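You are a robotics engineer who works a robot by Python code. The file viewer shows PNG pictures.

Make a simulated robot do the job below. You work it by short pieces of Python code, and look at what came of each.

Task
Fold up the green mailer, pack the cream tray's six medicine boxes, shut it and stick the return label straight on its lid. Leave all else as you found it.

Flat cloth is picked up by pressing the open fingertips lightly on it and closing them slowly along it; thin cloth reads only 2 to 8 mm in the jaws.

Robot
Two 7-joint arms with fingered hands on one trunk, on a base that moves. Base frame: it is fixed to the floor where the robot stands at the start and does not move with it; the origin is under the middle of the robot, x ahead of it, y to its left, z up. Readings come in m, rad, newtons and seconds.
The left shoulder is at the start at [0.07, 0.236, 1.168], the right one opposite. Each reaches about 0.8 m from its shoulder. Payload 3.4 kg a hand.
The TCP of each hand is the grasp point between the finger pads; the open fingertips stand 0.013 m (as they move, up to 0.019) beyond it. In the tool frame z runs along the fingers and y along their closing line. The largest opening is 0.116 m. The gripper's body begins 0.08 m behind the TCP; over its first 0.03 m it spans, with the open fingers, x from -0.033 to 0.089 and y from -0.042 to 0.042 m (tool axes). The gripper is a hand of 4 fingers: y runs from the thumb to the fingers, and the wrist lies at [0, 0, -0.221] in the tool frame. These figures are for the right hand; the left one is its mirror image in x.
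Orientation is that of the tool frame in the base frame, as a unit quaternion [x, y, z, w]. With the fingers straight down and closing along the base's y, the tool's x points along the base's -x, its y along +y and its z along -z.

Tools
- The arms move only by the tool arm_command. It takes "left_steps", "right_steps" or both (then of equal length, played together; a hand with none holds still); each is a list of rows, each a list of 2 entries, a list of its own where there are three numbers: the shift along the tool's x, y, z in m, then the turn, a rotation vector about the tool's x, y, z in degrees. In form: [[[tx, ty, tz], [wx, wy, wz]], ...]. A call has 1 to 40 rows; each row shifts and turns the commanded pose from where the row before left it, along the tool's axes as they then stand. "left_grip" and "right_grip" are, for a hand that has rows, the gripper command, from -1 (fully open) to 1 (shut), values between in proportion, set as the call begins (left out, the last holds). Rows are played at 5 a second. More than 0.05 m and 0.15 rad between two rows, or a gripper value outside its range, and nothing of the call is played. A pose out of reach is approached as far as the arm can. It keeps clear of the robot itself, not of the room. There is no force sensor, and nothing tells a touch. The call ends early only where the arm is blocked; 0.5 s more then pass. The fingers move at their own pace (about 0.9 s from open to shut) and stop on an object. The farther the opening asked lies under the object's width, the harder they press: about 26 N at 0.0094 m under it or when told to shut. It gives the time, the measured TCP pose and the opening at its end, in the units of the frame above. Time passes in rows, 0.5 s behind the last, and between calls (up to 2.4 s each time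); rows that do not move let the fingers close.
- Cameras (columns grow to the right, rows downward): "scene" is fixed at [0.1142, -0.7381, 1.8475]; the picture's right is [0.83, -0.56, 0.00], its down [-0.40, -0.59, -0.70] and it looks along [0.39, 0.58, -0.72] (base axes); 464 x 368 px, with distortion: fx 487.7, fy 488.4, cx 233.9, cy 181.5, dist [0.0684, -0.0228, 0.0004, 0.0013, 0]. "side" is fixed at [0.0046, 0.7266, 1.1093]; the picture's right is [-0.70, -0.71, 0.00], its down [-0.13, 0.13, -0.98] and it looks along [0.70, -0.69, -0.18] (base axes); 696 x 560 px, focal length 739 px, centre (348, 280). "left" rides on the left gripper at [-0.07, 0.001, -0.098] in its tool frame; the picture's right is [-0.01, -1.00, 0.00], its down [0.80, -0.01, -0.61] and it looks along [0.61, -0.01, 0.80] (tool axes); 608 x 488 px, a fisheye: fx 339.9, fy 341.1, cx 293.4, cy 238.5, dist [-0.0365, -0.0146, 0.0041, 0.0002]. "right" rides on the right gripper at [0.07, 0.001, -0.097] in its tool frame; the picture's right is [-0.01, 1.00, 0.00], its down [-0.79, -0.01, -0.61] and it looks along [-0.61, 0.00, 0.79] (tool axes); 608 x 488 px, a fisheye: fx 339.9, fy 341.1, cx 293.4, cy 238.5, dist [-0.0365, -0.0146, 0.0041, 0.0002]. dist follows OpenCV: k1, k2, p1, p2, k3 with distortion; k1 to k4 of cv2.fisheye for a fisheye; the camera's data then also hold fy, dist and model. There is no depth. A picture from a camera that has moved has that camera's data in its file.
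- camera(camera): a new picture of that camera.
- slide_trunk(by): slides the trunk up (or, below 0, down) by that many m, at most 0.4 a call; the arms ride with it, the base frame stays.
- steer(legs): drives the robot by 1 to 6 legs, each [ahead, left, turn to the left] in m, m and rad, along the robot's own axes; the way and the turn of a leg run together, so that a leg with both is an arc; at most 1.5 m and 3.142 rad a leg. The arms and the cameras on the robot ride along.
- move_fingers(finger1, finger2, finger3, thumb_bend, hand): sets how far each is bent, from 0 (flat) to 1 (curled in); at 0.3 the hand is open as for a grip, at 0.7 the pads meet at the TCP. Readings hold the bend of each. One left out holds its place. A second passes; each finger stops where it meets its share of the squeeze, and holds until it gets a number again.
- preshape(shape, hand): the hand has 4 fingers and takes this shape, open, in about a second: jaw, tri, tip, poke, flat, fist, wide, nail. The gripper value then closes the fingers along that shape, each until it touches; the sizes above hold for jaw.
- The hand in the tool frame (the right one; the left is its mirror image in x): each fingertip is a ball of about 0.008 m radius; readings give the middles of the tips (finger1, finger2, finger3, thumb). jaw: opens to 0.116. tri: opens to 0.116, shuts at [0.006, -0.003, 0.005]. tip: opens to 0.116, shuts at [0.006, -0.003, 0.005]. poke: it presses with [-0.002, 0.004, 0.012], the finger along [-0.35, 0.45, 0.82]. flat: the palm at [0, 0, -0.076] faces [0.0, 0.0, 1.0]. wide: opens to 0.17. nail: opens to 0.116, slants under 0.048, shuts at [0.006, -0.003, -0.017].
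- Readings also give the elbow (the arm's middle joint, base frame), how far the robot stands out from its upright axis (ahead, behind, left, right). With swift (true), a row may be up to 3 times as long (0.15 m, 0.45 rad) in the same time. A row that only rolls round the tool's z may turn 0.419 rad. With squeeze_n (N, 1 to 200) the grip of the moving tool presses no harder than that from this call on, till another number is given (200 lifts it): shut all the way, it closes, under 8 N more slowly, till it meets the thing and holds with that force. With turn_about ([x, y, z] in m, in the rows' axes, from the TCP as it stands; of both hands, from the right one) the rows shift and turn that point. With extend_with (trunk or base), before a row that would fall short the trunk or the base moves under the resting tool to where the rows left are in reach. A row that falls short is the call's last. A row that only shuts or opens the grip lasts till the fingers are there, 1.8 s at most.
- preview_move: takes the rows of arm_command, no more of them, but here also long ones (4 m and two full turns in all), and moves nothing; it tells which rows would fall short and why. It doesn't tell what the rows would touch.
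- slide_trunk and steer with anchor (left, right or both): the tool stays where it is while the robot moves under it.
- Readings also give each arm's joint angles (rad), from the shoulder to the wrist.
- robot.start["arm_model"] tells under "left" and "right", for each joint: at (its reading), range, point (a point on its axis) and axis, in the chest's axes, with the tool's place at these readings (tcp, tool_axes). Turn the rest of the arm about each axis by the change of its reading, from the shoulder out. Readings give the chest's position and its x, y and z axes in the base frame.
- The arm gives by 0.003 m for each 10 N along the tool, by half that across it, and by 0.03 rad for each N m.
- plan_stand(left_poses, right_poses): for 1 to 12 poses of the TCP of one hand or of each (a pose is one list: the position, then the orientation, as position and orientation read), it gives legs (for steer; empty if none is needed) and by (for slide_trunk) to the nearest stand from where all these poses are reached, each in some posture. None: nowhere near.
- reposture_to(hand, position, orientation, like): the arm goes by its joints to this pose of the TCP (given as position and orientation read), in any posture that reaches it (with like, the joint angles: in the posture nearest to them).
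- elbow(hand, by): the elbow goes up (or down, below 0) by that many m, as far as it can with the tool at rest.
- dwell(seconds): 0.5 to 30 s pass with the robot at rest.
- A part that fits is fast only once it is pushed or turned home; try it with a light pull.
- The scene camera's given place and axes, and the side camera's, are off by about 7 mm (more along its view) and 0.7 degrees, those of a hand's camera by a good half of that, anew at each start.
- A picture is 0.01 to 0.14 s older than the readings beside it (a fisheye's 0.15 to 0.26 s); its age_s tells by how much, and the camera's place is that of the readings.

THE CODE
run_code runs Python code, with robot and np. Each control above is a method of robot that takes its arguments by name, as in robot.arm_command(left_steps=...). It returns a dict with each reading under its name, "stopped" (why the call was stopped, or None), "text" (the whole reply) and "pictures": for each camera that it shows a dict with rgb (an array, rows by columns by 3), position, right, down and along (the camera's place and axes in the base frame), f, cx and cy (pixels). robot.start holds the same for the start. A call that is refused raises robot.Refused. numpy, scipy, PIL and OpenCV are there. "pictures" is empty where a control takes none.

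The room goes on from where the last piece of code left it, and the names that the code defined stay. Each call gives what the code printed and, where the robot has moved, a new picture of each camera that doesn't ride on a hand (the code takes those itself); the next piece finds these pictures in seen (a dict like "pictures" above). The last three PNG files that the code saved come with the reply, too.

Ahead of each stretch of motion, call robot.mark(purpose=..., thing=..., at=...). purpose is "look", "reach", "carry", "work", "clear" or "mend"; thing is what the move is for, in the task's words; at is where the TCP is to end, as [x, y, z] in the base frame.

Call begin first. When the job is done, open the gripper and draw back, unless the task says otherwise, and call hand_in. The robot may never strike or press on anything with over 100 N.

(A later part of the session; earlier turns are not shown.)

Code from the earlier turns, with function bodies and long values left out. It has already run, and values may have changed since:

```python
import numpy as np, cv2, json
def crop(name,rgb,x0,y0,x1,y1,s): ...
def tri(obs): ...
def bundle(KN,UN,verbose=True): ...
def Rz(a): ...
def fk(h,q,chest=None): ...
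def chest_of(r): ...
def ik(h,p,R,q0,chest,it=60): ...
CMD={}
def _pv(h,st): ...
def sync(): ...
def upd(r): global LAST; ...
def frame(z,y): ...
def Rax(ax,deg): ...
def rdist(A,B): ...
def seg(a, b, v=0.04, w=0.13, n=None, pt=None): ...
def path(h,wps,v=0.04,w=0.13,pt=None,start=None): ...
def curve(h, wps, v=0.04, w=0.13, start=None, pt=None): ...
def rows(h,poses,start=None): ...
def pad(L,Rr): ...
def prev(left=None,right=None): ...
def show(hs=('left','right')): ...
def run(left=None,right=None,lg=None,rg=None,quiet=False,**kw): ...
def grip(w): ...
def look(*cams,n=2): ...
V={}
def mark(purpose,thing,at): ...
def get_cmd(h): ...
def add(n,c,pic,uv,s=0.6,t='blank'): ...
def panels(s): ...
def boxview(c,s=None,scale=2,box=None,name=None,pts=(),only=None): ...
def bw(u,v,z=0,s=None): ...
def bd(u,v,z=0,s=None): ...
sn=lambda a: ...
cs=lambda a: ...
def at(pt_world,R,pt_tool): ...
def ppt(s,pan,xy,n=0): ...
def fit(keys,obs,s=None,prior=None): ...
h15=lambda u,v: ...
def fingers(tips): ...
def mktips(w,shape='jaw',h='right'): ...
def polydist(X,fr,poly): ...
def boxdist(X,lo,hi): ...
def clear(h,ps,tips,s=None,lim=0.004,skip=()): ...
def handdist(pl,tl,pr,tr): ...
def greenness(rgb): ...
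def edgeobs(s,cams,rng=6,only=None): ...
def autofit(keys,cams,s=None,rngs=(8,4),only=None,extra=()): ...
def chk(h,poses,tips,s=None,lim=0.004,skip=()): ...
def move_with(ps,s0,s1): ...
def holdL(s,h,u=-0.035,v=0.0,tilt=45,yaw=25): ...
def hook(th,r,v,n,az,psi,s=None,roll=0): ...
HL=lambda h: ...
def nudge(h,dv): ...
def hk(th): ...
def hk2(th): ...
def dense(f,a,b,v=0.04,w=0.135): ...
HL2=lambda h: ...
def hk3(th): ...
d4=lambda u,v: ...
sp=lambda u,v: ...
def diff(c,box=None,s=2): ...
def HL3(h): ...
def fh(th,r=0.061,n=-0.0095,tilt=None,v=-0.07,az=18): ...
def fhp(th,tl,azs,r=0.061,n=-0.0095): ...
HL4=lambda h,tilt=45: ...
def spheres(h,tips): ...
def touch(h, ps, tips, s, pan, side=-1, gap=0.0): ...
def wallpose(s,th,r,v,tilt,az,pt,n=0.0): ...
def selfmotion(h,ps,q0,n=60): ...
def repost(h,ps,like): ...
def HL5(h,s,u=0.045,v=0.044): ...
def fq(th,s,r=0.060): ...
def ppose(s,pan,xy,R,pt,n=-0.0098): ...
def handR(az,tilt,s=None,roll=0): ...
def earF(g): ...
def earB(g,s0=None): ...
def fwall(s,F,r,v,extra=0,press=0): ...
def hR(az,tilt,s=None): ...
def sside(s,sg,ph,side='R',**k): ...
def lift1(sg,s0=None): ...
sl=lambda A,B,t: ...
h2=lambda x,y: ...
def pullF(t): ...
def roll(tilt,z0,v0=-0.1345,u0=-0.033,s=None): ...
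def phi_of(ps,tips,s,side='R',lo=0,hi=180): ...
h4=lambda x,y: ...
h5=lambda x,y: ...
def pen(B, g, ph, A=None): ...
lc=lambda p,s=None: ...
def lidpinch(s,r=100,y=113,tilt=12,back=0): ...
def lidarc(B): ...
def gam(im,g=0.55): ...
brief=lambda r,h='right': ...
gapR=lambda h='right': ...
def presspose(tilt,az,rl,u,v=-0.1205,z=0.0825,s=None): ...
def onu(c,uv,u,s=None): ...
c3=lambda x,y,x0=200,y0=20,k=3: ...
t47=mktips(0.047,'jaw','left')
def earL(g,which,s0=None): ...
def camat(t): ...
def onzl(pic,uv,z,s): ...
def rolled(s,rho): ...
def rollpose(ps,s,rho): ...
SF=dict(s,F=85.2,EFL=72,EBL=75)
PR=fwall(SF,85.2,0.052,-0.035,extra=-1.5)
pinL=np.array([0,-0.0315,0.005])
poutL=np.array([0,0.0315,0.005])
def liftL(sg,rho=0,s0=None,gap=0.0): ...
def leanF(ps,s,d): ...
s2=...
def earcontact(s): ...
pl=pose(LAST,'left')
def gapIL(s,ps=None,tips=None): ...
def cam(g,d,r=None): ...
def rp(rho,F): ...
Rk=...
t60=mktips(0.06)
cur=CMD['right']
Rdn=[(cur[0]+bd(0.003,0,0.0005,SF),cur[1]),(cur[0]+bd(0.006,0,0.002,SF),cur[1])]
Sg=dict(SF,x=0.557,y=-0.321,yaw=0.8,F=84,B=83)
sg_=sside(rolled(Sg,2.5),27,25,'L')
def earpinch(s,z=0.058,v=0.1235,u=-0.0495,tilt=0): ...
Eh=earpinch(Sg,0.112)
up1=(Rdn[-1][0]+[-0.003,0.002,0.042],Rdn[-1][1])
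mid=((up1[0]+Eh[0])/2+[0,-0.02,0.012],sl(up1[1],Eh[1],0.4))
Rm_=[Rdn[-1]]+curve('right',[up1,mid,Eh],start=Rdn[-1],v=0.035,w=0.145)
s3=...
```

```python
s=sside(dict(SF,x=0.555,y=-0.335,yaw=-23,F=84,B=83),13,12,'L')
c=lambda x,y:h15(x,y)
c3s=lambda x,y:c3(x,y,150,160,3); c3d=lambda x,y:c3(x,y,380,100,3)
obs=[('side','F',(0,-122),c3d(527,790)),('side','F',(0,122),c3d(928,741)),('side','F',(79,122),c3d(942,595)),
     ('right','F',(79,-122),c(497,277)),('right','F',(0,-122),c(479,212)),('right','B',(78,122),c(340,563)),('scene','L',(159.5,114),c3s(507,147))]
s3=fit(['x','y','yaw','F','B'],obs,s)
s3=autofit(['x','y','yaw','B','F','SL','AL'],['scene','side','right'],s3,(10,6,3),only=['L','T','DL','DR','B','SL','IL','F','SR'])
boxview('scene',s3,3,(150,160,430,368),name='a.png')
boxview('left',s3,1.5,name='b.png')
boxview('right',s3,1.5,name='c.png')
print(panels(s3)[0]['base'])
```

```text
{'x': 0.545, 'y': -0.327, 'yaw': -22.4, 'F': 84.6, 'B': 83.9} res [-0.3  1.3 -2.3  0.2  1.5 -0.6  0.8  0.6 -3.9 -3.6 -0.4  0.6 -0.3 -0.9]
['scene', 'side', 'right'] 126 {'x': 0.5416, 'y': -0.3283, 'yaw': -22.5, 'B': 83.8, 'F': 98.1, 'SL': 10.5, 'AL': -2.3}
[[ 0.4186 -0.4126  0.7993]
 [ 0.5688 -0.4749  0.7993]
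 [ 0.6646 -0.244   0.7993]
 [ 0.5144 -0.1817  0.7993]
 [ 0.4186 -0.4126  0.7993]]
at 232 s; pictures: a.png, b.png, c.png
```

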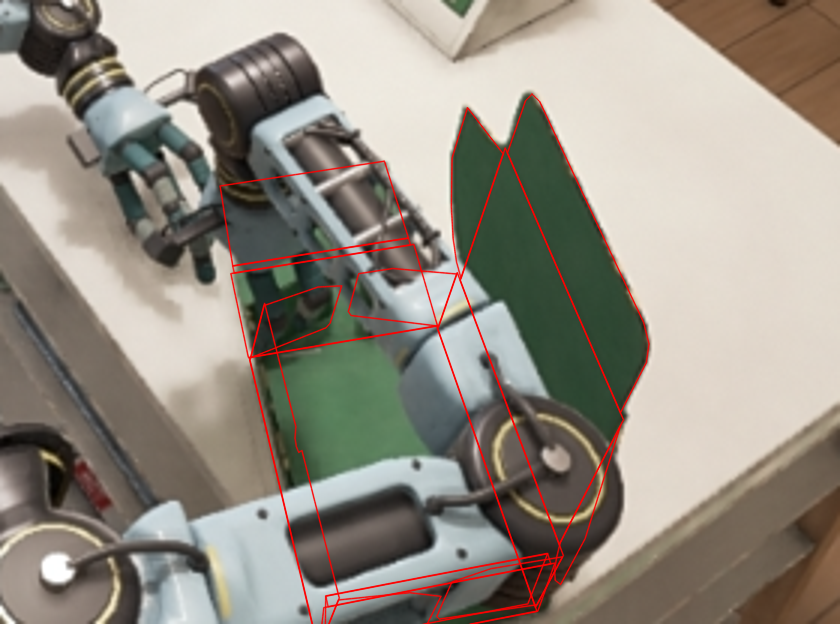

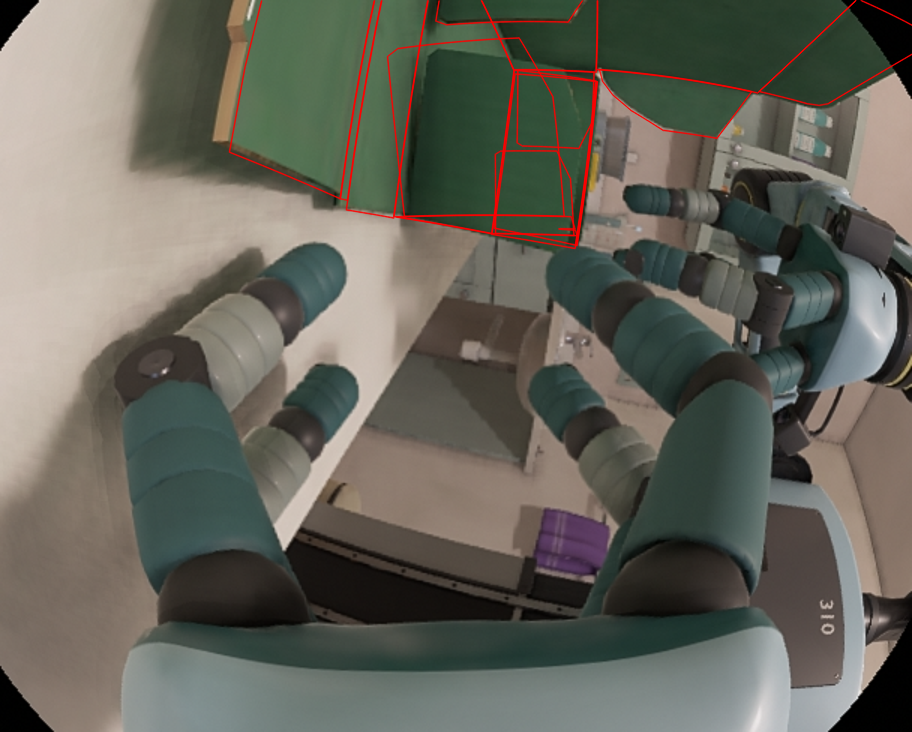

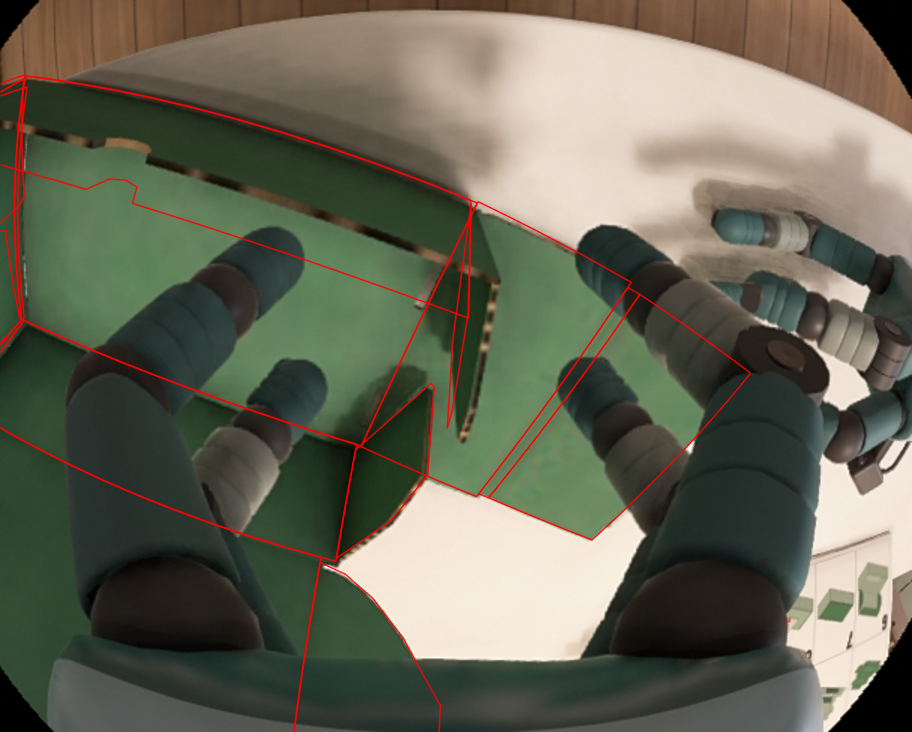

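```python
s=dict(s3,F=84.6,SL=10.5,AL=1.5,IL=1.5)
s4=autofit(['x','y','yaw','B','SL','AL'],['scene','side','right','left'],s,(5,3),only=['L','T','DL','DR','B','SL','IL','SR'])
s4=fit(['x','y','yaw','F','B','SL','AL','EFL','EBL'],edgeobs(s4,['scene','side','right','left'],3,['L','T','DL','DR','B','SL','IL','SR'])[::3]+obs[:6]+[('right','EFL',(78,61),c(463,441)),('right','EBL',(78,-61),c(427,479))],s4)
boxview('right',s4,1.5,name='c.png')
boxview('side',s4,3,(380,100,696,420),name='b.png')
t36=mktips(0.036)
def rwall(s,z=0.055,u=-0.010,v=-0.1222): return at(bw(u,v,z,s),handR(90,0,s),[0,0,0.005])
RW=rwall(s4); RWh=rwall(s4,0.10)
cur=CMD['right']
Rgo=curve('right',[(0.5*(cur[0]+RWh[0])+[0,0,0.004],sl(cur[1],RWh[1],0.6)),RWh],v=0.04)
prev(None,Rgo+[rwall(s4,0.078),RW]); chk('right',Rgo+[rwall(s4,0.078),RW],t36,s4,0.008); print(len(Rgo),RW[0])
```

```text
['scene', 'side', 'right', 'left'] 141 {'x': 0.5435, 'y': -0.3301, 'yaw': -22.1, 'B': 84.6, 'SL': 9.2, 'AL': 4.6}
{'x': 0.5437, 'y': -0.3271, 'yaw': -22.5, 'F': 85.3, 'B': 84.2, 'SL': 9.5, 'AL': 3.3, 'EFL': 72.0, 'EBL': 76.1} res [ 1.7  0.9  0.3  0.  -0.  -0.   1.2  0.9  0.7  0.6  0.2  0.3  0.1  0.1 -0.2  0.5 -1.2  0.2  0.2  0.7  0.5  0.3  0.2  0.2  1.9  1.3  1.2  4.6 -0.3  0.1 -0.
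  2.  -0.9 -0.9 -1.2  0.1  1.   1.4  2.   2.3  2.8  2.5  0.5  2.9  3.   3.   3.   0.4  1.4 -1.4  0.4  2.  -0.6  0.   0.2 -3.9 -5.1 -0.9 -0.3  0.  -1.2  0.5
 -3. ]
every row is in reach
6 [ 0.4877 -0.4362  0.858 ]
at 232 s; pictures: scene, side, c.png, b.png
```

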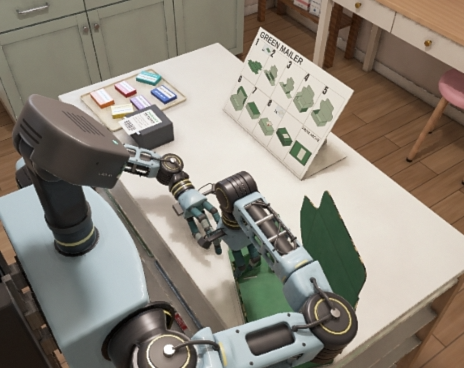

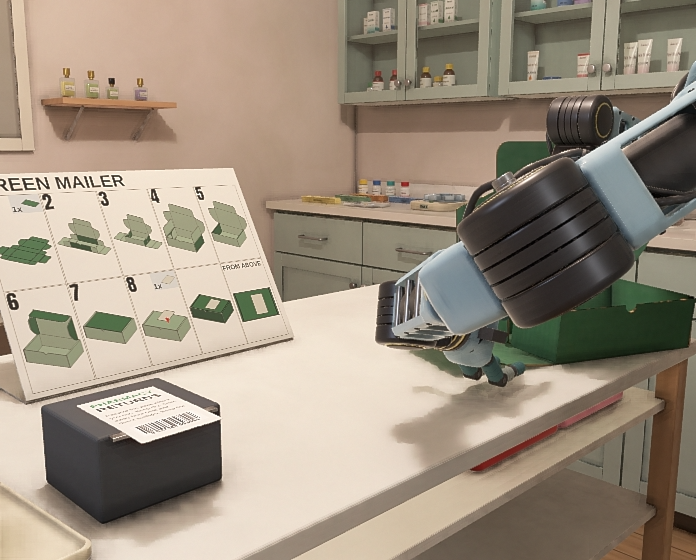

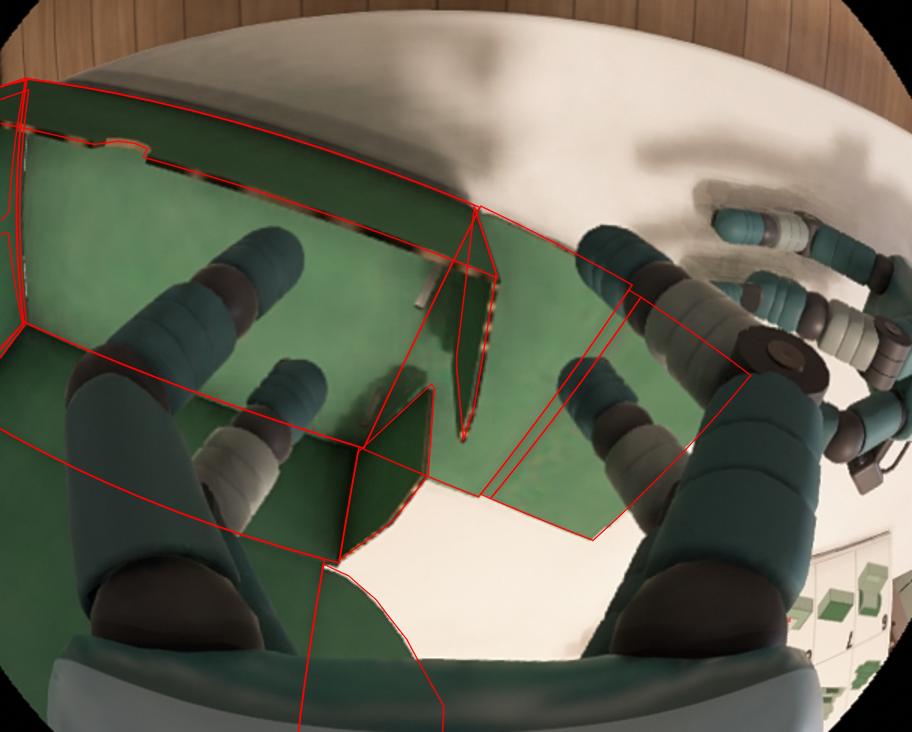

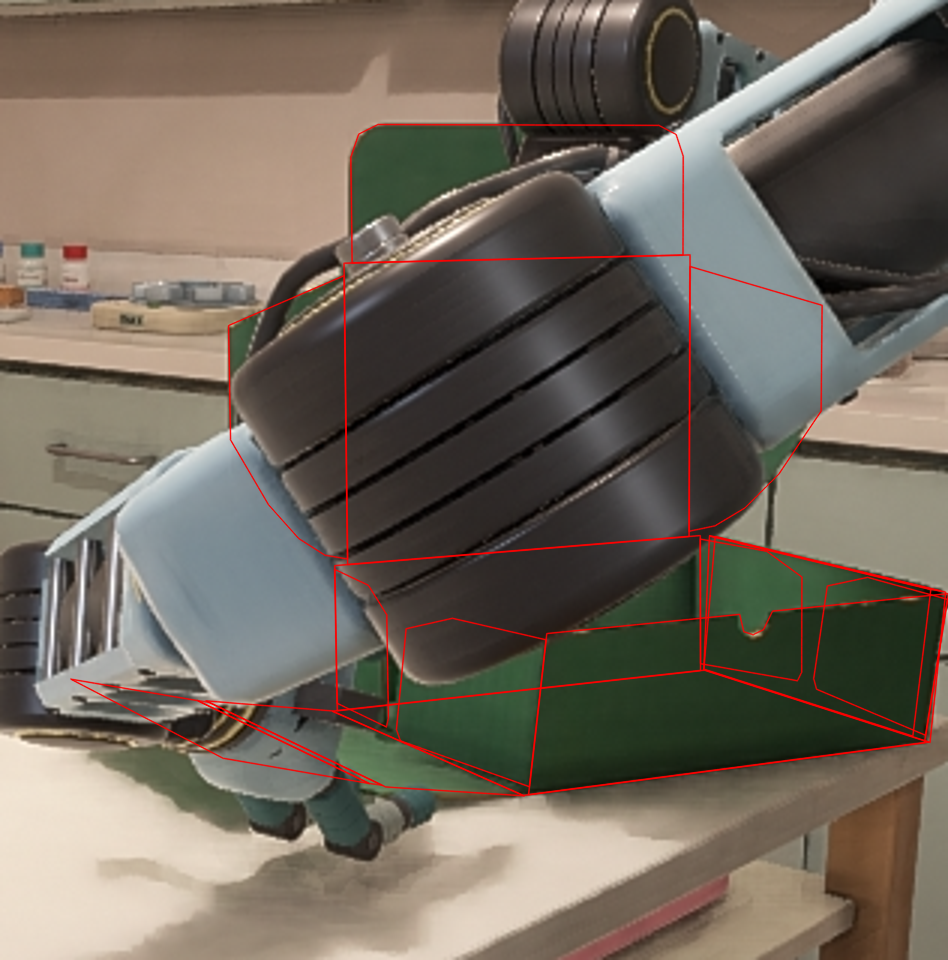

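```python
print(poutL,pinL)
SN=dict(s4,x=0.56,y=-0.27,yaw=0.0)
def poseL(Tv,Tz,tau,u=0.0,s=None):
    s=s or SN; return at(bw(u/1000,Tv/1000,Tz/1000,s),handR(-90,tau,s,180),poutL)
Lh=poseL(325,22,42)
Lgo=curve('left',[Lh],v=0.03,w=0.09)
print(len(Lgo),len(Rgo))
chk('left',Lgo,t47,s4,0.008); chk('left',[Lh],t47,SN,0.01)
if prev(Lgo,Rgo):
    mark('mend','green mailer right wall',RWh[0])
    run(Lgo,Rgo,rg=grip(0.036))
    look()
    s5=autofit(['x','y','yaw','B'],['scene','side','right'],s4,(5,3),only=['L','T','DL','DR','B','SL','IL','SR','F'])
    boxview('right',s5,1.5,name='c.png')
    boxview('scene',s5,3,(150,160,430,368),name='a.png')
```

```text
[0.     0.0315 0.005 ] [ 0.     -0.0315  0.005 ]
6 6
every row is in reach
t 233.6
left p [0.5599 0.0349 0.846 ] err mm [-0.1 -0.   1.2] deg [-0.1  0.   0.1] w 0.0467 q [ 0.66  1.3  -0.96  1.79 -1.11  1.1  -1.38] elb [0.28 0.29 1.08]
right p [ 0.4874 -0.4347  0.9032] err mm [-0.3  1.5  0.2] deg [0.1 0.1 0.4] w 0.0366 q [ 1.19  1.23 -1.26  2.35  1.44 -1.62 -0.09] elb [ 0.32 -0.69  1.12]
['scene', 'side', 'right'] 153 {'x': 0.5447, 'y': -0.3275, 'yaw': -22.2, 'B': 84.1}
at 234 s; pictures: scene, side, c.png, a.png
```

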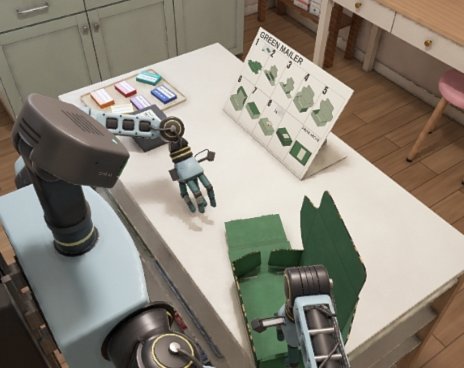

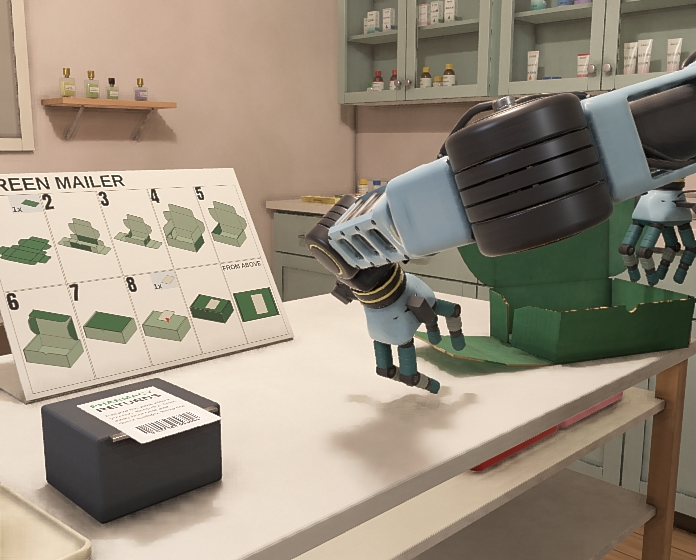

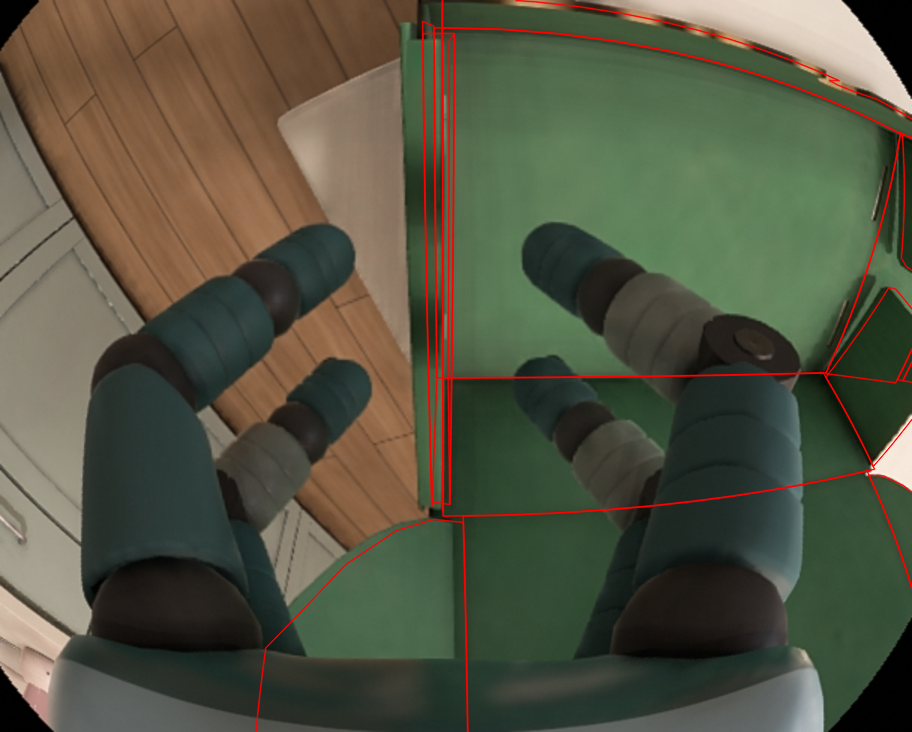

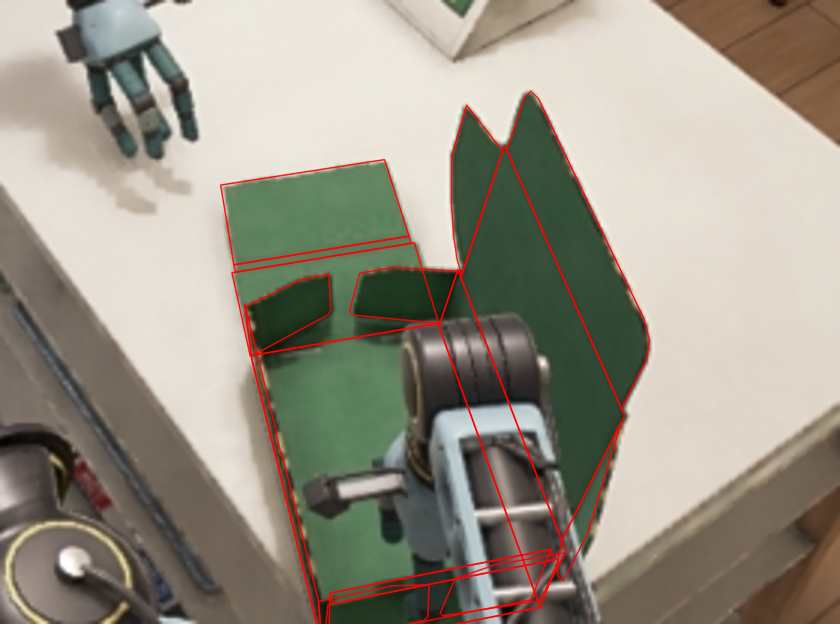

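```python
crop('a.png',gam(V['right']['rgb']),230,0,350,360,3)
RW=rwall(s5,0.055,v=-0.1235)
mark('reach','green mailer right wall',RW[0])
run(None,[rwall(s5,0.076,v=-0.1235),RW],quiet=True)
run(None,[RW],rg=1,squeeze_n=200)
print(gapR('right'))
look('right','scene')
boxview('right',s5,1.5,name='c.png')
```

```text
t 236.5
right p [ 0.4881 -0.4361  0.859 ] err mm [-0.7  2.   1. ] deg [-0.1  0.2 -0.1] w 0.0077 q [ 1.09  1.23 -1.33  2.31  1.32 -1.52 -0.11] elb [ 0.32 -0.69  1.1 ]
19.1
at 236 s; pictures: scene, side, a.png, c.png
```

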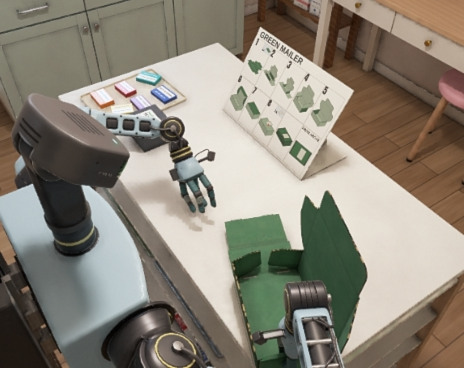

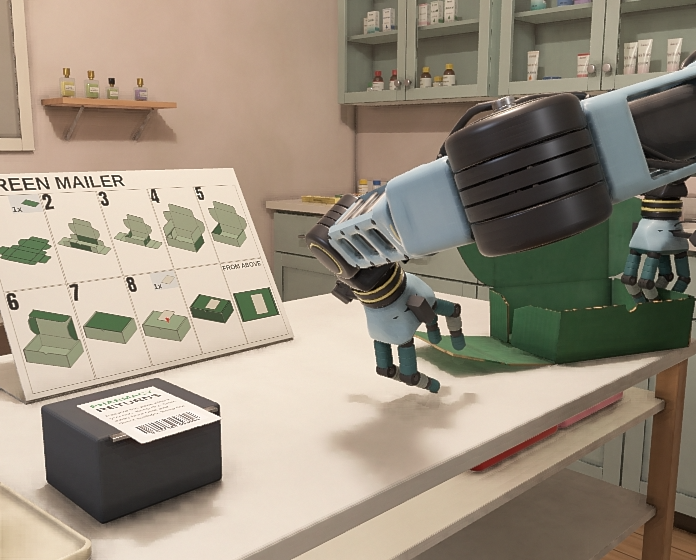

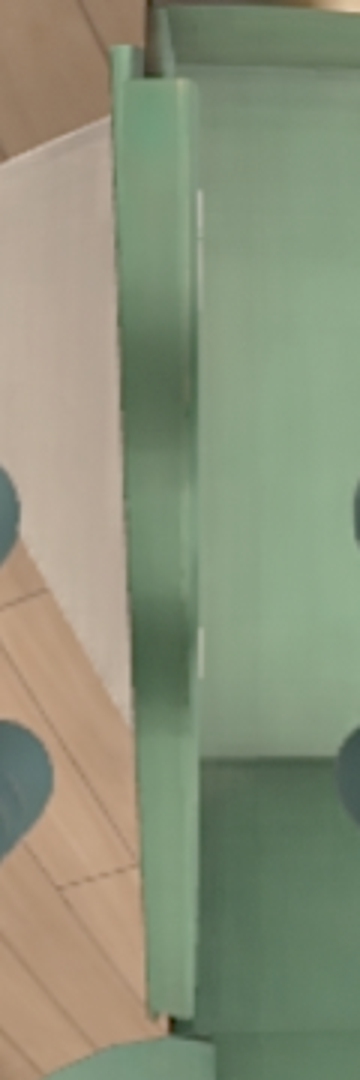

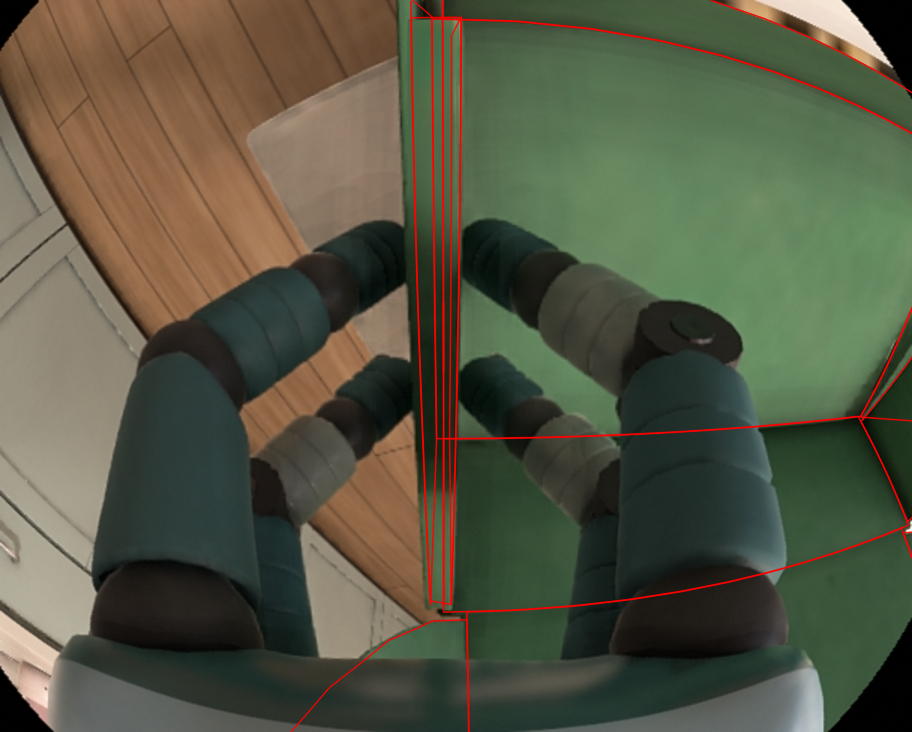

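```python
SN=dict(s5,x=0.56,y=-0.27,yaw=0.0)
RN=rwall(SN,0.055,v=-0.1235)
up=lambda ps,d:(ps[0]+[0,0,d],ps[1])
Rmv=curve('right',[up(RN,0.0005)],v=0.018,w=0.075)+[up(RN,-0.003)]
sts=[dict(s5,x=s5['x']+(SN['x']-s5['x'])*t,y=s5['y']+(SN['y']-s5['y'])*t,yaw=s5['yaw']*(1-t)) for t in np.linspace(0,1,6)]
chk('left',[Lh]*6,t47,sts,0.012)
if prev(None,Rmv):
    mark('mend','green mailer',Rmv[-1][0])
    run(None,Rmv)
    look()
    s6=autofit(['x','y','yaw','B','SL','AL'],['scene','side','right'],SN,(6,3),only=['L','T','DL','DR','B','SL','IL','SR','F'])
    s6l=autofit(['x','y','yaw','SL','AL'],['left'],s6,(6,3),only=['L','T','DL','DR','B','SL','IL','SR','F'])
    boxview('left',s6,1.5,name='c.png')
    boxview('scene',s6,3,(150,160,430,368),name='a.png')
    boxview('side',s6,3,(380,100,696,420),name='b.png')
```

```text
left 0 {'table': ('f1_nail', 11.8)}
left 1 {'table': ('f1_nail', 11.8)}
left 2 {'table': ('f1_nail', 11.8)}
left 3 {'table': ('f1_nail', 11.8)}
left 4 {'table': ('f1_nail', 11.8)}
left 5 {'table': ('f1_nail', 11.8)}
every row is in reach
t 238.3
right p [ 0.548  -0.3932  0.8562] err mm [-2.   0.3  1.2] deg [ 0.2 -0.1  0. ] w 0.0079 q [ 1.17  0.95 -1.36  2.05  1.31 -1.57 -0.49] elb [ 0.38 -0.65  1.08]
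['scene', 'side', 'right'] 174 {'x': 0.5608, 'y': -0.2716, 'yaw': -0.3, 'B': 83.9, 'SL': 4.6, 'AL': 16.2}
['left'] 52 {'x': 0.5618, 'y': -0.2928, 'yaw': -0.6, 'SL': 7.4, 'AL': 3.2}
at 238 s; pictures: scene, side, c.png, a.png, b.png
```

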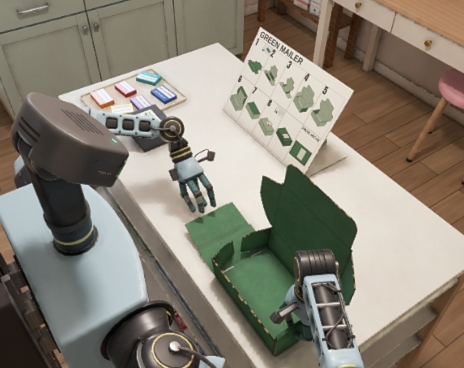

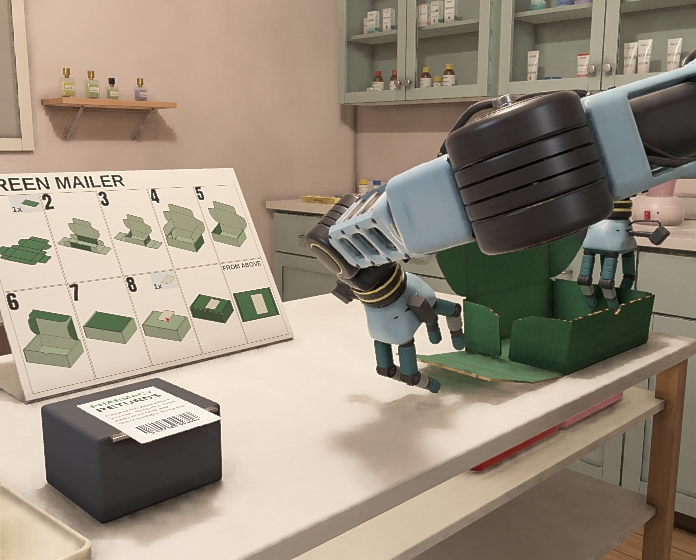

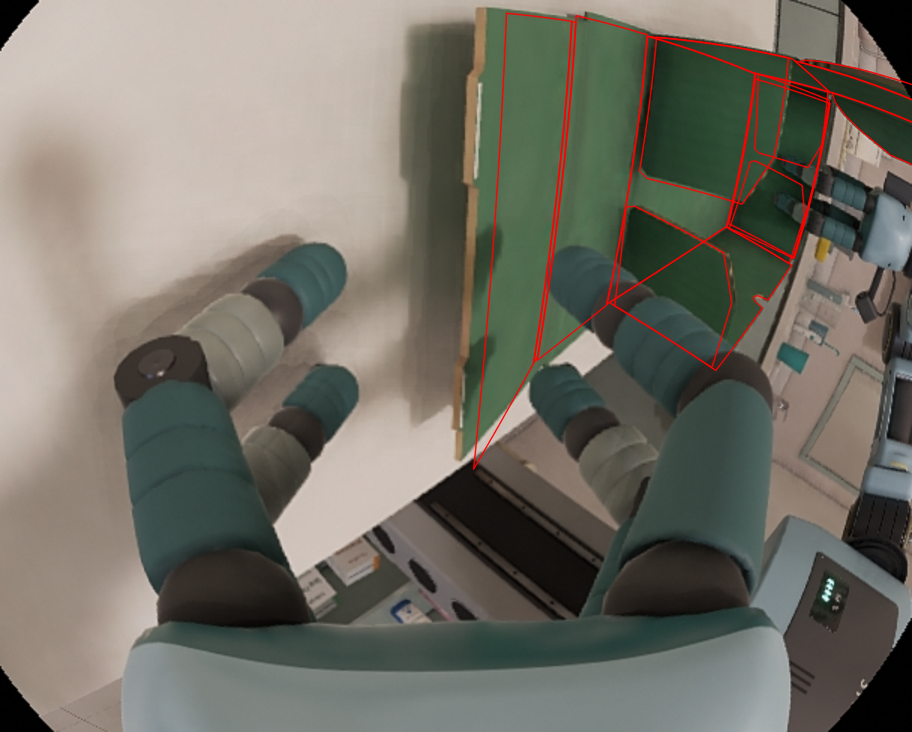

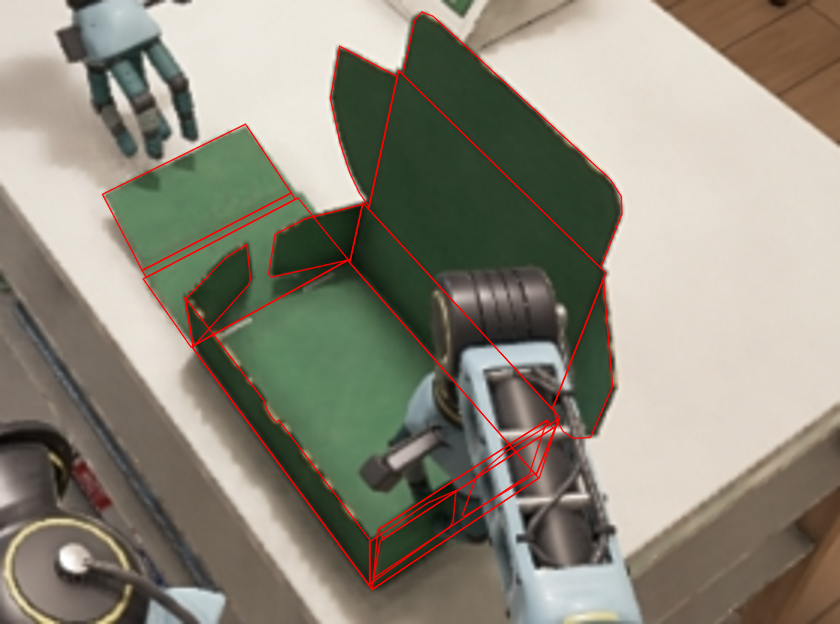

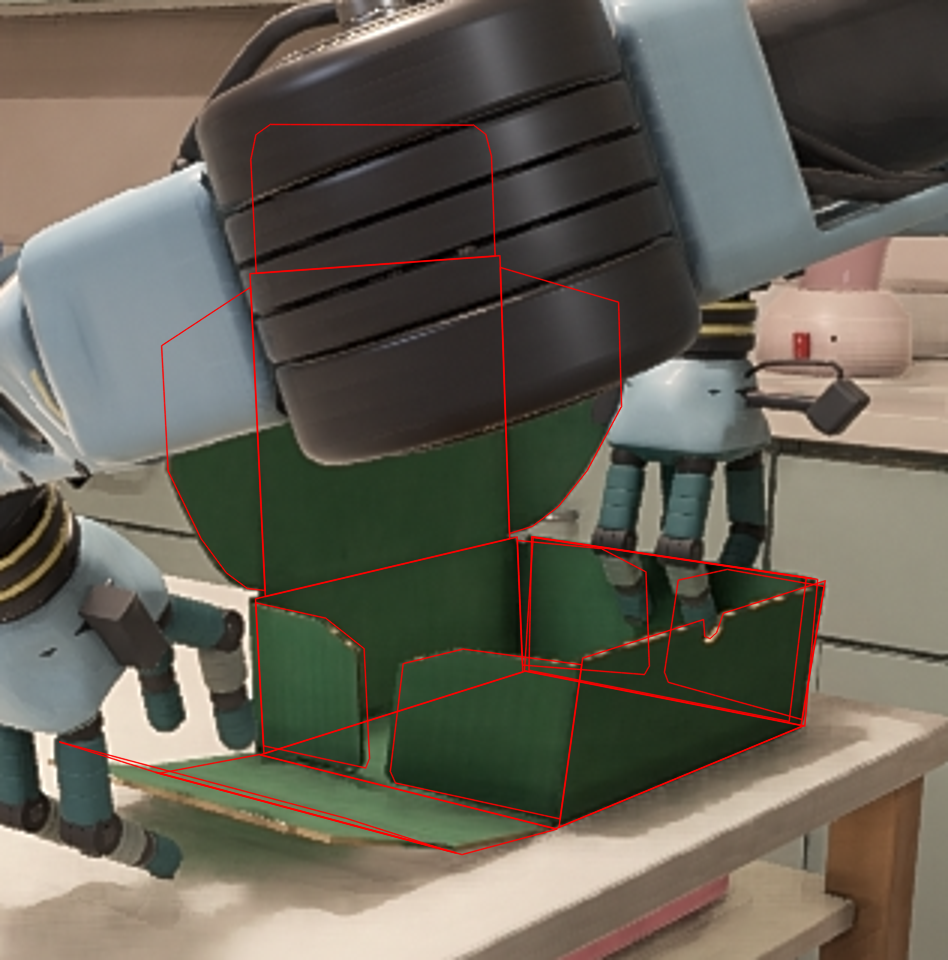

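```python
obs=[('side','IL',(77,-76),c3d(112,776)),('side','IL',(77,76),c3d(335,843)),('left','IL',(77,-76),c(481,9)),('left','IL',(77,76),c(459,459)),('scene','IL',(77,76),c3s(104,195)),('scene','IL',(77,-76),c3s(246,124))]
s7=fit(['SL','AL'],obs,dict(s6,SL=9,AL=0,IL=0))
S2=SF_=s7
print([lc(p,s7) for p in panels(s7)[0]['IL'][1:3]])
print(lc(tri([V['side'],V['left']],[c3d(112,776),c(481,9)])[0],s7) if False else '')
```

```text
{'SL': 0.0, 'AL': 21.3} res [-18.1  -6.1   2.7  -2.4  -0.1   2.   -0.5  -0.3  -0.6   1.2  -0.5   1.5]
[array([ 76. , 281.2,  31.9]), array([-76. , 281.2,  31.9])]

at 238 s; pictures: none, as the robot has not moved
```

```python
obs2=obs[1:]+[('left','SL',(78,-82),c(587,13)),('scene','SL',(78,-82),c3s(302,192))]
s7=fit(['SL','AL'],obs2,dict(s6,SL=9,AL=0,IL=0)); S2=s7; BX=s7; SN=s7
print([lc(p,s7) for p in panels(s7)[0]['IL'][1:3]])
def flapsim(poses,s,tips,sg0=9,ph0=2,smax0=27,pmax0=30,verbose=True):
    C,Rr,N=spheres('left',tips); N=np.array(N); Rb=Rz(s['yaw']); o=bw(0,0,0,s)
    SG,PH=np.meshgrid(np.arange(0,92.1,0.5),np.arange(-5,190,1.0),indexing='ij')
    H=np.array([125,1.2]); d=lambda a:np.stack([np.cos(np.radians(a)),np.sin(np.radians(a))],-1)
    A=H+78*d(SG); B=A+6.5*d(SG+PH/2); E=B+77*d(SG+PH)
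    cur=(sg0,ph0); smax,pmax=smax0,pmax0; out=[]; gF=72
    def segd(X,a,b):
        e=b-a; t=np.clip(((X-a)*e).sum(-1)/(e*e).sum(-1),0,1); return np.linalg.norm(X-a-t[...,None]*e,axis=-1)
    for ps in poses:
        X=((ps[0]+C@ps[1].T)-o)@Rb*1000; k=np.abs(X[:,0])<79+Rr*700
        # front ear pushed by the hand
        for g in np.arange(72,135,1.0):
            t=dict(s,EFL=g); pp,FR=panels(t)
            if (polydist(ps[0]+C@ps[1].T,FR['EFL'],pp['EFL'])-Rr).min()>-0.0003: break
        gF=g; z=75*sn(gF)*sn(6)+4; lim=np.degrees(np.arctan2(z,75*cs(gF)-0.8))
        if cur[0]>42: lim=90
        m=(np.abs(SG-cur[0])<9)&(np.abs(PH-cur[1])<16)&(SG<=min(90,max(lim,27)))
        dm=np.full(m.sum(),1e9); who=np.zeros(m.sum(),int)
        for i in np.where(k)[0]:
            x=X[i,1:]; dd=np.minimum(np.minimum(segd(x,np.broadcast_to(H,A[m].shape),A[m]),segd(x,A[m],B[m])),segd(x,B[m],E[m]))-Rr[i]*1000-1.2
            who=np.where(dd<dm,i,who); dm=np.minimum(dm,dd)
        rs=max(0,0.55*(smax-8))-1.5; rp=max(0,0.55*(pmax-16))-4
        en=(SG[m]-rs)**2+(PH[m]-rp)**2/2+300*np.minimum(dm,0)**2
        j=np.argmin(en); cur=(SG[m][j],PH[m][j]); smax=max(smax,cur[0]); pmax=max(pmax,cur[1])
        out.append((cur[0],cur[1],gF,N[who[j]],round(dm[j],1),np.round(E[m][j])))
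    return out
wp=[(325,22,42,0),(300,11,42,0),(274,10.5,42,0),(266,30,38,0),(252,62,28,0),(232,88,14,0),(221,90,4,0),(220,72,0,0),(216,61,0,0),(196,62,0,0),(190,70,2,0),(180,92,14,-4),(152,116,42,-14),(124,124,65,-22),(113,122,78,-26),(122,100,76,-28),(131,80,74,-28),(135,66,70,-28)]
from scipy.interpolate import PchipInterpolator
def mkpath(wp,step=0.25):
    W=np.array(wp,float); d=np.r_[0,np.cumsum(np.maximum(np.linalg.norm(np.diff(W[:,:2],axis=0),axis=1),np.abs(np.diff(W[:,2]))*1.5))]
    f=PchipInterpolator(d,W); return f,d
f,dd=mkpath(wp); tt=np.arange(0,dd[-1]+1e-9,4.0); Ps=[poseL(*f(t)) for t in tt]
o=flapsim(Ps,s7,t47)
for t,r,ps in list(zip(tt,o,Ps))[::2]:
    st=sside(dict(s7,EFL=max(r[2],72 if r[0]<42 else 88),EBL=max(r[2],76 if r[0]<42 else 88)),r[0],r[1],'L')
    print(np.round(f(t)),r[:5],r[5],clear('left',ps,t47,st,0.008,skip=('IL','SL','AL')))
```

```text
{'SL': 8.1, 'AL': 6.8} res [ 1.7 -3.6 -0.2  1.6 -0.8  3.6 -1.1  0.2 -0.9  0.5 -0.1  2.3 -1.3  0.8]
[array([ 76. , 283.4,  33.9]), array([-76. , 283.4,  33.9])]
[325.  22.  42.   0.] (np.float64(9.0), np.float64(4.0), np.float64(72.0), np.str_('th_tip'), np.float64(23.4)) [283.  32.] {}
[318.  17.  42.   0.] (np.float64(9.0), np.float64(4.0), np.float64(72.0), np.str_('th_tip'), np.float64(20.4)) [283.  32.] {'table': ('f1_nail', 7.1)}
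[311.  14.  42.   0.] (np.float64(9.0), np.float64(4.0), np.float64(72.0), np.str_('th_tip'), np.float64(18.4)) [283.  32.] {'table': ('f1_nail', 3.4)}
[303.  11.  42.   0.] (np.float64(9.0), np.float64(4.0), np.float64(72.0), np.str_('th_tip'), np.float64(17.9)) [283.  32.] {'table': ('f1_nail', 1.1)}
[295.  11.  42.   0.] (np.float64(9.0), np.float64(4.0), np.float64(72.0), np.str_('f1_tip'), np.float64(14.9)) [283.  32.] {'table': ('f1_nail', 0.6)}
[286.  11.  42.   0.] (np.float64(9.0), np.float64(4.0), np.float64(72.0), np.str_('f1_dist'), np.float64(11.0)) [283.  32.] {'table': ('f1_nail', 0.4)}
[278.  11.  42.   0.] (np.float64(9.0), np.float64(4.0), np.float64(72.0), np.str_('f1_dist'), np.float64(7.4)) [283.  32.] {'table': ('f1_nail', 0.3)}
[273.  11.  42.   0.] (np.float64(9.0), np.float64(4.0), np.float64(72.0), np.str_('f1_dist'), np.float64(4.5)) [283.  32.] {'table': ('f1_nail', 0.8)}
[270.  18.  41.   0.] (np.float64(10.0), np.float64(5.0), np.float64(72.0), np.str_('f2_dist'), np.float64(0.5)) [283.  36.] {'table': ('f1_nail', 7.7)}
[267.  28.  39.   0.] (np.float64(5.5), np.float64(1.0), np.float64(72.0), np.str_('f2_nail'), np.float64(0.2)) [286.  18.] {}
[264.  35.  37.   0.] (np.float64(8.0), np.float64(3.0), np.float64(72.0), np.str_('f1_nail'), np.float64(-0.1)) [284.  28.] {}
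[261.  43.  35.   0.] (np.float64(9.0), np.float64(4.0), np.float64(72.0), np.str_('f2_nail'), np.float64(4.4)) [283.  32.] {}
[258.  50.  32.   0.] (np.float64(9.0), np.float64(4.0), np.float64(72.0), np.str_('f1_nail'), np.float64(12.2)) [283.  32.] {}
[254.  57.  30.   0.] (np.float64(9.0), np.float64(4.0), np.float64(72.0), np.str_('f2_nail'), np.float64(19.9)) [283.  32.] {}
[251.  64.  27.   0.] (np.float64(9.0), np.float64(4.0), np.float64(72.0), np.str_('f1_nail'), np.float64(27.4)) [283.  32.] {}
[246.  72.  24.   0.] (np.float64(9.0), np.float64(4.0), np.float64(72.0), np.str_('f1_nail'), np.float64(35.9)) [283.  32.] {}
[241.  80.  21.   0.] (np.float64(9.0), np.float64(4.0), np.float64(72.0), np.str_('f1_nail'), np.float64(44.3)) [283.  32.] {}
[236.  86.  17.   0.] (np.float64(9.0), np.float64(4.0), np.float64(72.0), np.str_('f1_nail'), np.float64(51.2)) [283.  32.] {}
[231.  88.  13.   0.] (np.float64(9.0), np.float64(4.0), np.float64(72.0), np.str_('f1_nail'), np.float64(55.2)) [283.  32.] {}
[223.  90.   7.   0.] (np.float64(9.0), np.float64(4.0), np.float64(72.0), np.str_('f1_nail'), np.float64(58.2)) [283.  32.] {}
[221.  89.   3.   0.] (np.float64(9.0), np.float64(4.0), np.float64(72.0), np.str_('f1_nail'), np.float64(58.4)) [283.  32.] {}
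[220.  81.   1.   0.] (np.float64(9.0), np.float64(4.0), np.float64(72.0), np.str_('f1_nail'), np.float64(50.4)) [283.  32.] {'EFL': ('f3_nail', 6.3), 'DL': ('cam', 6.8)}
[220.  71.   0.   0.] (np.float64(9.0), np.float64(4.0), np.float64(72.0), np.str_('f1_nail'), np.float64(41.1)) [283.  32.] {'EFL': ('f3_dist', 2.5), 'EBL': ('th_dist', 6.0), 'DL': ('cam', 5.5)}
[217.  62.   0.   0.] (np.float64(9.0), np.float64(4.0), np.float64(76.0), np.str_('f1_nail'), np.float64(32.9)) [283.  32.] {'EFL': ('f3_dist', 0.4), 'EBL': ('th_dist', -0.3), 'DL': ('cam', 4.3)}
[212.  61.   0.   0.] (np.float64(9.0), np.float64(4.0), np.float64(80.0), np.str_('f1_nail'), np.float64(33.1)) [283.  32.] {'EFL': ('f3_dist', -0.3), 'EBL': ('th_dist', -0.9), 'DL': ('cam', 4.1)}
[203.  61.   0.   0.] (np.float64(9.0), np.float64(4.0), np.float64(88.0), np.str_('f1_nail'), np.float64(35.5)) [283.  32.] {'EFL': ('f3_dist', -0.1), 'EBL': ('th_dist', -0.6), 'DL': ('cam', 4.2)}
[195.  62.   0.   0.] (np.float64(9.0), np.float64(4.0), np.float64(72.0), np.str_('f1_nail'), np.float64(38.0)) [283.  32.] {'EFL': ('f3_tip', 1.8), 'EBL': ('th_tip', -2.6), 'DL': ('cam', 4.2)}
[190.  69.   2.   0.] (np.float64(9.0), np.float64(4.0), np.float64(72.0), np.str_('f1_nail'), np.float64(45.7)) [283.  32.] {'EFL': ('f3_tip', 6.5), 'EBL': ('th_tip', 2.2), 'DL': ('cam', 5.0)}
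[187.  77.   5.  -1.] (np.float64(9.0), np.float64(4.0), np.float64(72.0), np.str_('f1_nail'), np.float64(53.4)) [283.  32.] {'EBL': ('th_tip', 7.7), 'DL': ('cam', 6.4)}
[184.  84.   9.  -2.] (np.float64(9.0), np.float64(4.0), np.float64(72.0), np.str_('f1_nail'), np.float64(61.4)) [283.  32.] {}
[181.  91.  13.  -4.] (np.float64(9.0), np.float64(4.0), np.float64(72.0), np.str_('f1_nail'), np.float64(68.6)) [283.  32.] {}
[176.  97.  18.  -5.] (np.float64(9.0), np.float64(4.0), np.float64(72.0), np.str_('f1_nail'), np.float64(74.8)) [283.  32.] {}
[171. 102.  23.  -7.] (np.float64(9.0), np.float64(4.0), np.float64(72.0), np.str_('f1_nail'), np.float64(80.9)) [283.  32.] {}
[166. 107.  29.  -9.] (np.float64(9.0), np.float64(4.0), np.float64(72.0), np.str_('f1_nail'), np.float64(86.7)) [283.  32.] {}
[160. 111.  34. -11.] (np.float64(9.0), np.float64(4.0), np.float64(72.0), np.str_('f2_nail'), np.float64(92.0)) [283.  32.] {}
[154. 115.  40. -13.] (np.float64(9.0), np.float64(4.0), np.float64(72.0), np.str_('f1_nail'), np.float64(96.6)) [283.  32.] {}
[148. 118.  45. -15.] (np.float64(9.0), np.float64(4.0), np.float64(72.0), np.str_('f1_nail'), np.float64(100.6)) [283.  32.] {}
[141. 120.  51. -17.] (np.float64(9.0), np.float64(4.0), np.float64(72.0), np.str_('f1_nail'), np.float64(104.6)) [283.  32.] {}
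[134. 122.  56. -19.] (np.float64(9.0), np.float64(4.0), np.float64(72.0), np.str_('f1_prox'), np.float64(106.3)) [283.  32.] {}
[128. 124.  61. -21.] (np.float64(9.0), np.float64(4.0), np.float64(72.0), np.str_('f1_prox'), np.float64(104.3)) [283.  32.] {}
[122. 124.  67. -23.] (np.float64(9.0), np.float64(4.0), np.float64(72.0), np.str_('f1_prox'), np.float64(101.0)) [283.  32.] {}
[116. 123.  74. -24.] (np.float64(9.0), np.float64(4.0), np.float64(72.0), np.str_('f1_prox'), np.float64(95.8)) [283.  32.] {}
[113. 122.  78. -26.] (np.float64(9.0), np.float64(4.0), np.float64(72.0), np.str_('f1_prox'), np.float64(91.9)) [283.  32.] {}
[114. 118.  78. -27.] (np.float64(9.0), np.float64(4.0), np.float64(72.0), np.str_('f1_prox'), np.float64(87.9)) [283.  32.] {}
[118. 110.  77. -28.] (np.float64(9.0), np.float64(4.0), np.float64(72.0), np.str_('f1_prox'), np.float64(79.6)) [283.  32.] {}
[122. 101.  76. -28.] (np.float64(9.0), np.float64(4.0), np.float64(72.0), np.str_('f1_prox'), np.float64(70.8)) [283.  32.] {}
[125.  93.  75. -28.] (np.float64(9.0), np.float64(4.0), np.float64(72.0), np.str_('f1_prox'), np.float64(63.6)) [283.  32.] {'EFL': ('f2_dist', 3.7)}
[128.  86.  75. -28.] (np.float64(9.0), np.float64(4.0), np.float64(86.0), np.str_('f1_prox'), np.float64(56.4)) [283.  32.] {'EFL': ('f2_tip', -0.2)}
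[131.  79.  74. -28.] (np.float64(9.0), np.float64(4.0), np.float64(90.0), np.str_('f1_prox'), np.float64(49.4)) [283.  32.] {'EFL': ('f2_tip', 0.2)}
[134.  71.  72. -28.] (np.float64(9.0), np.float64(4.0), np.float64(88.0), np.str_('f1_prox'), np.float64(43.1)) [283.  32.] {'EFL': ('f1_tip', 0.1)}
at 238 s; pictures: none, as the robot has not moved
```

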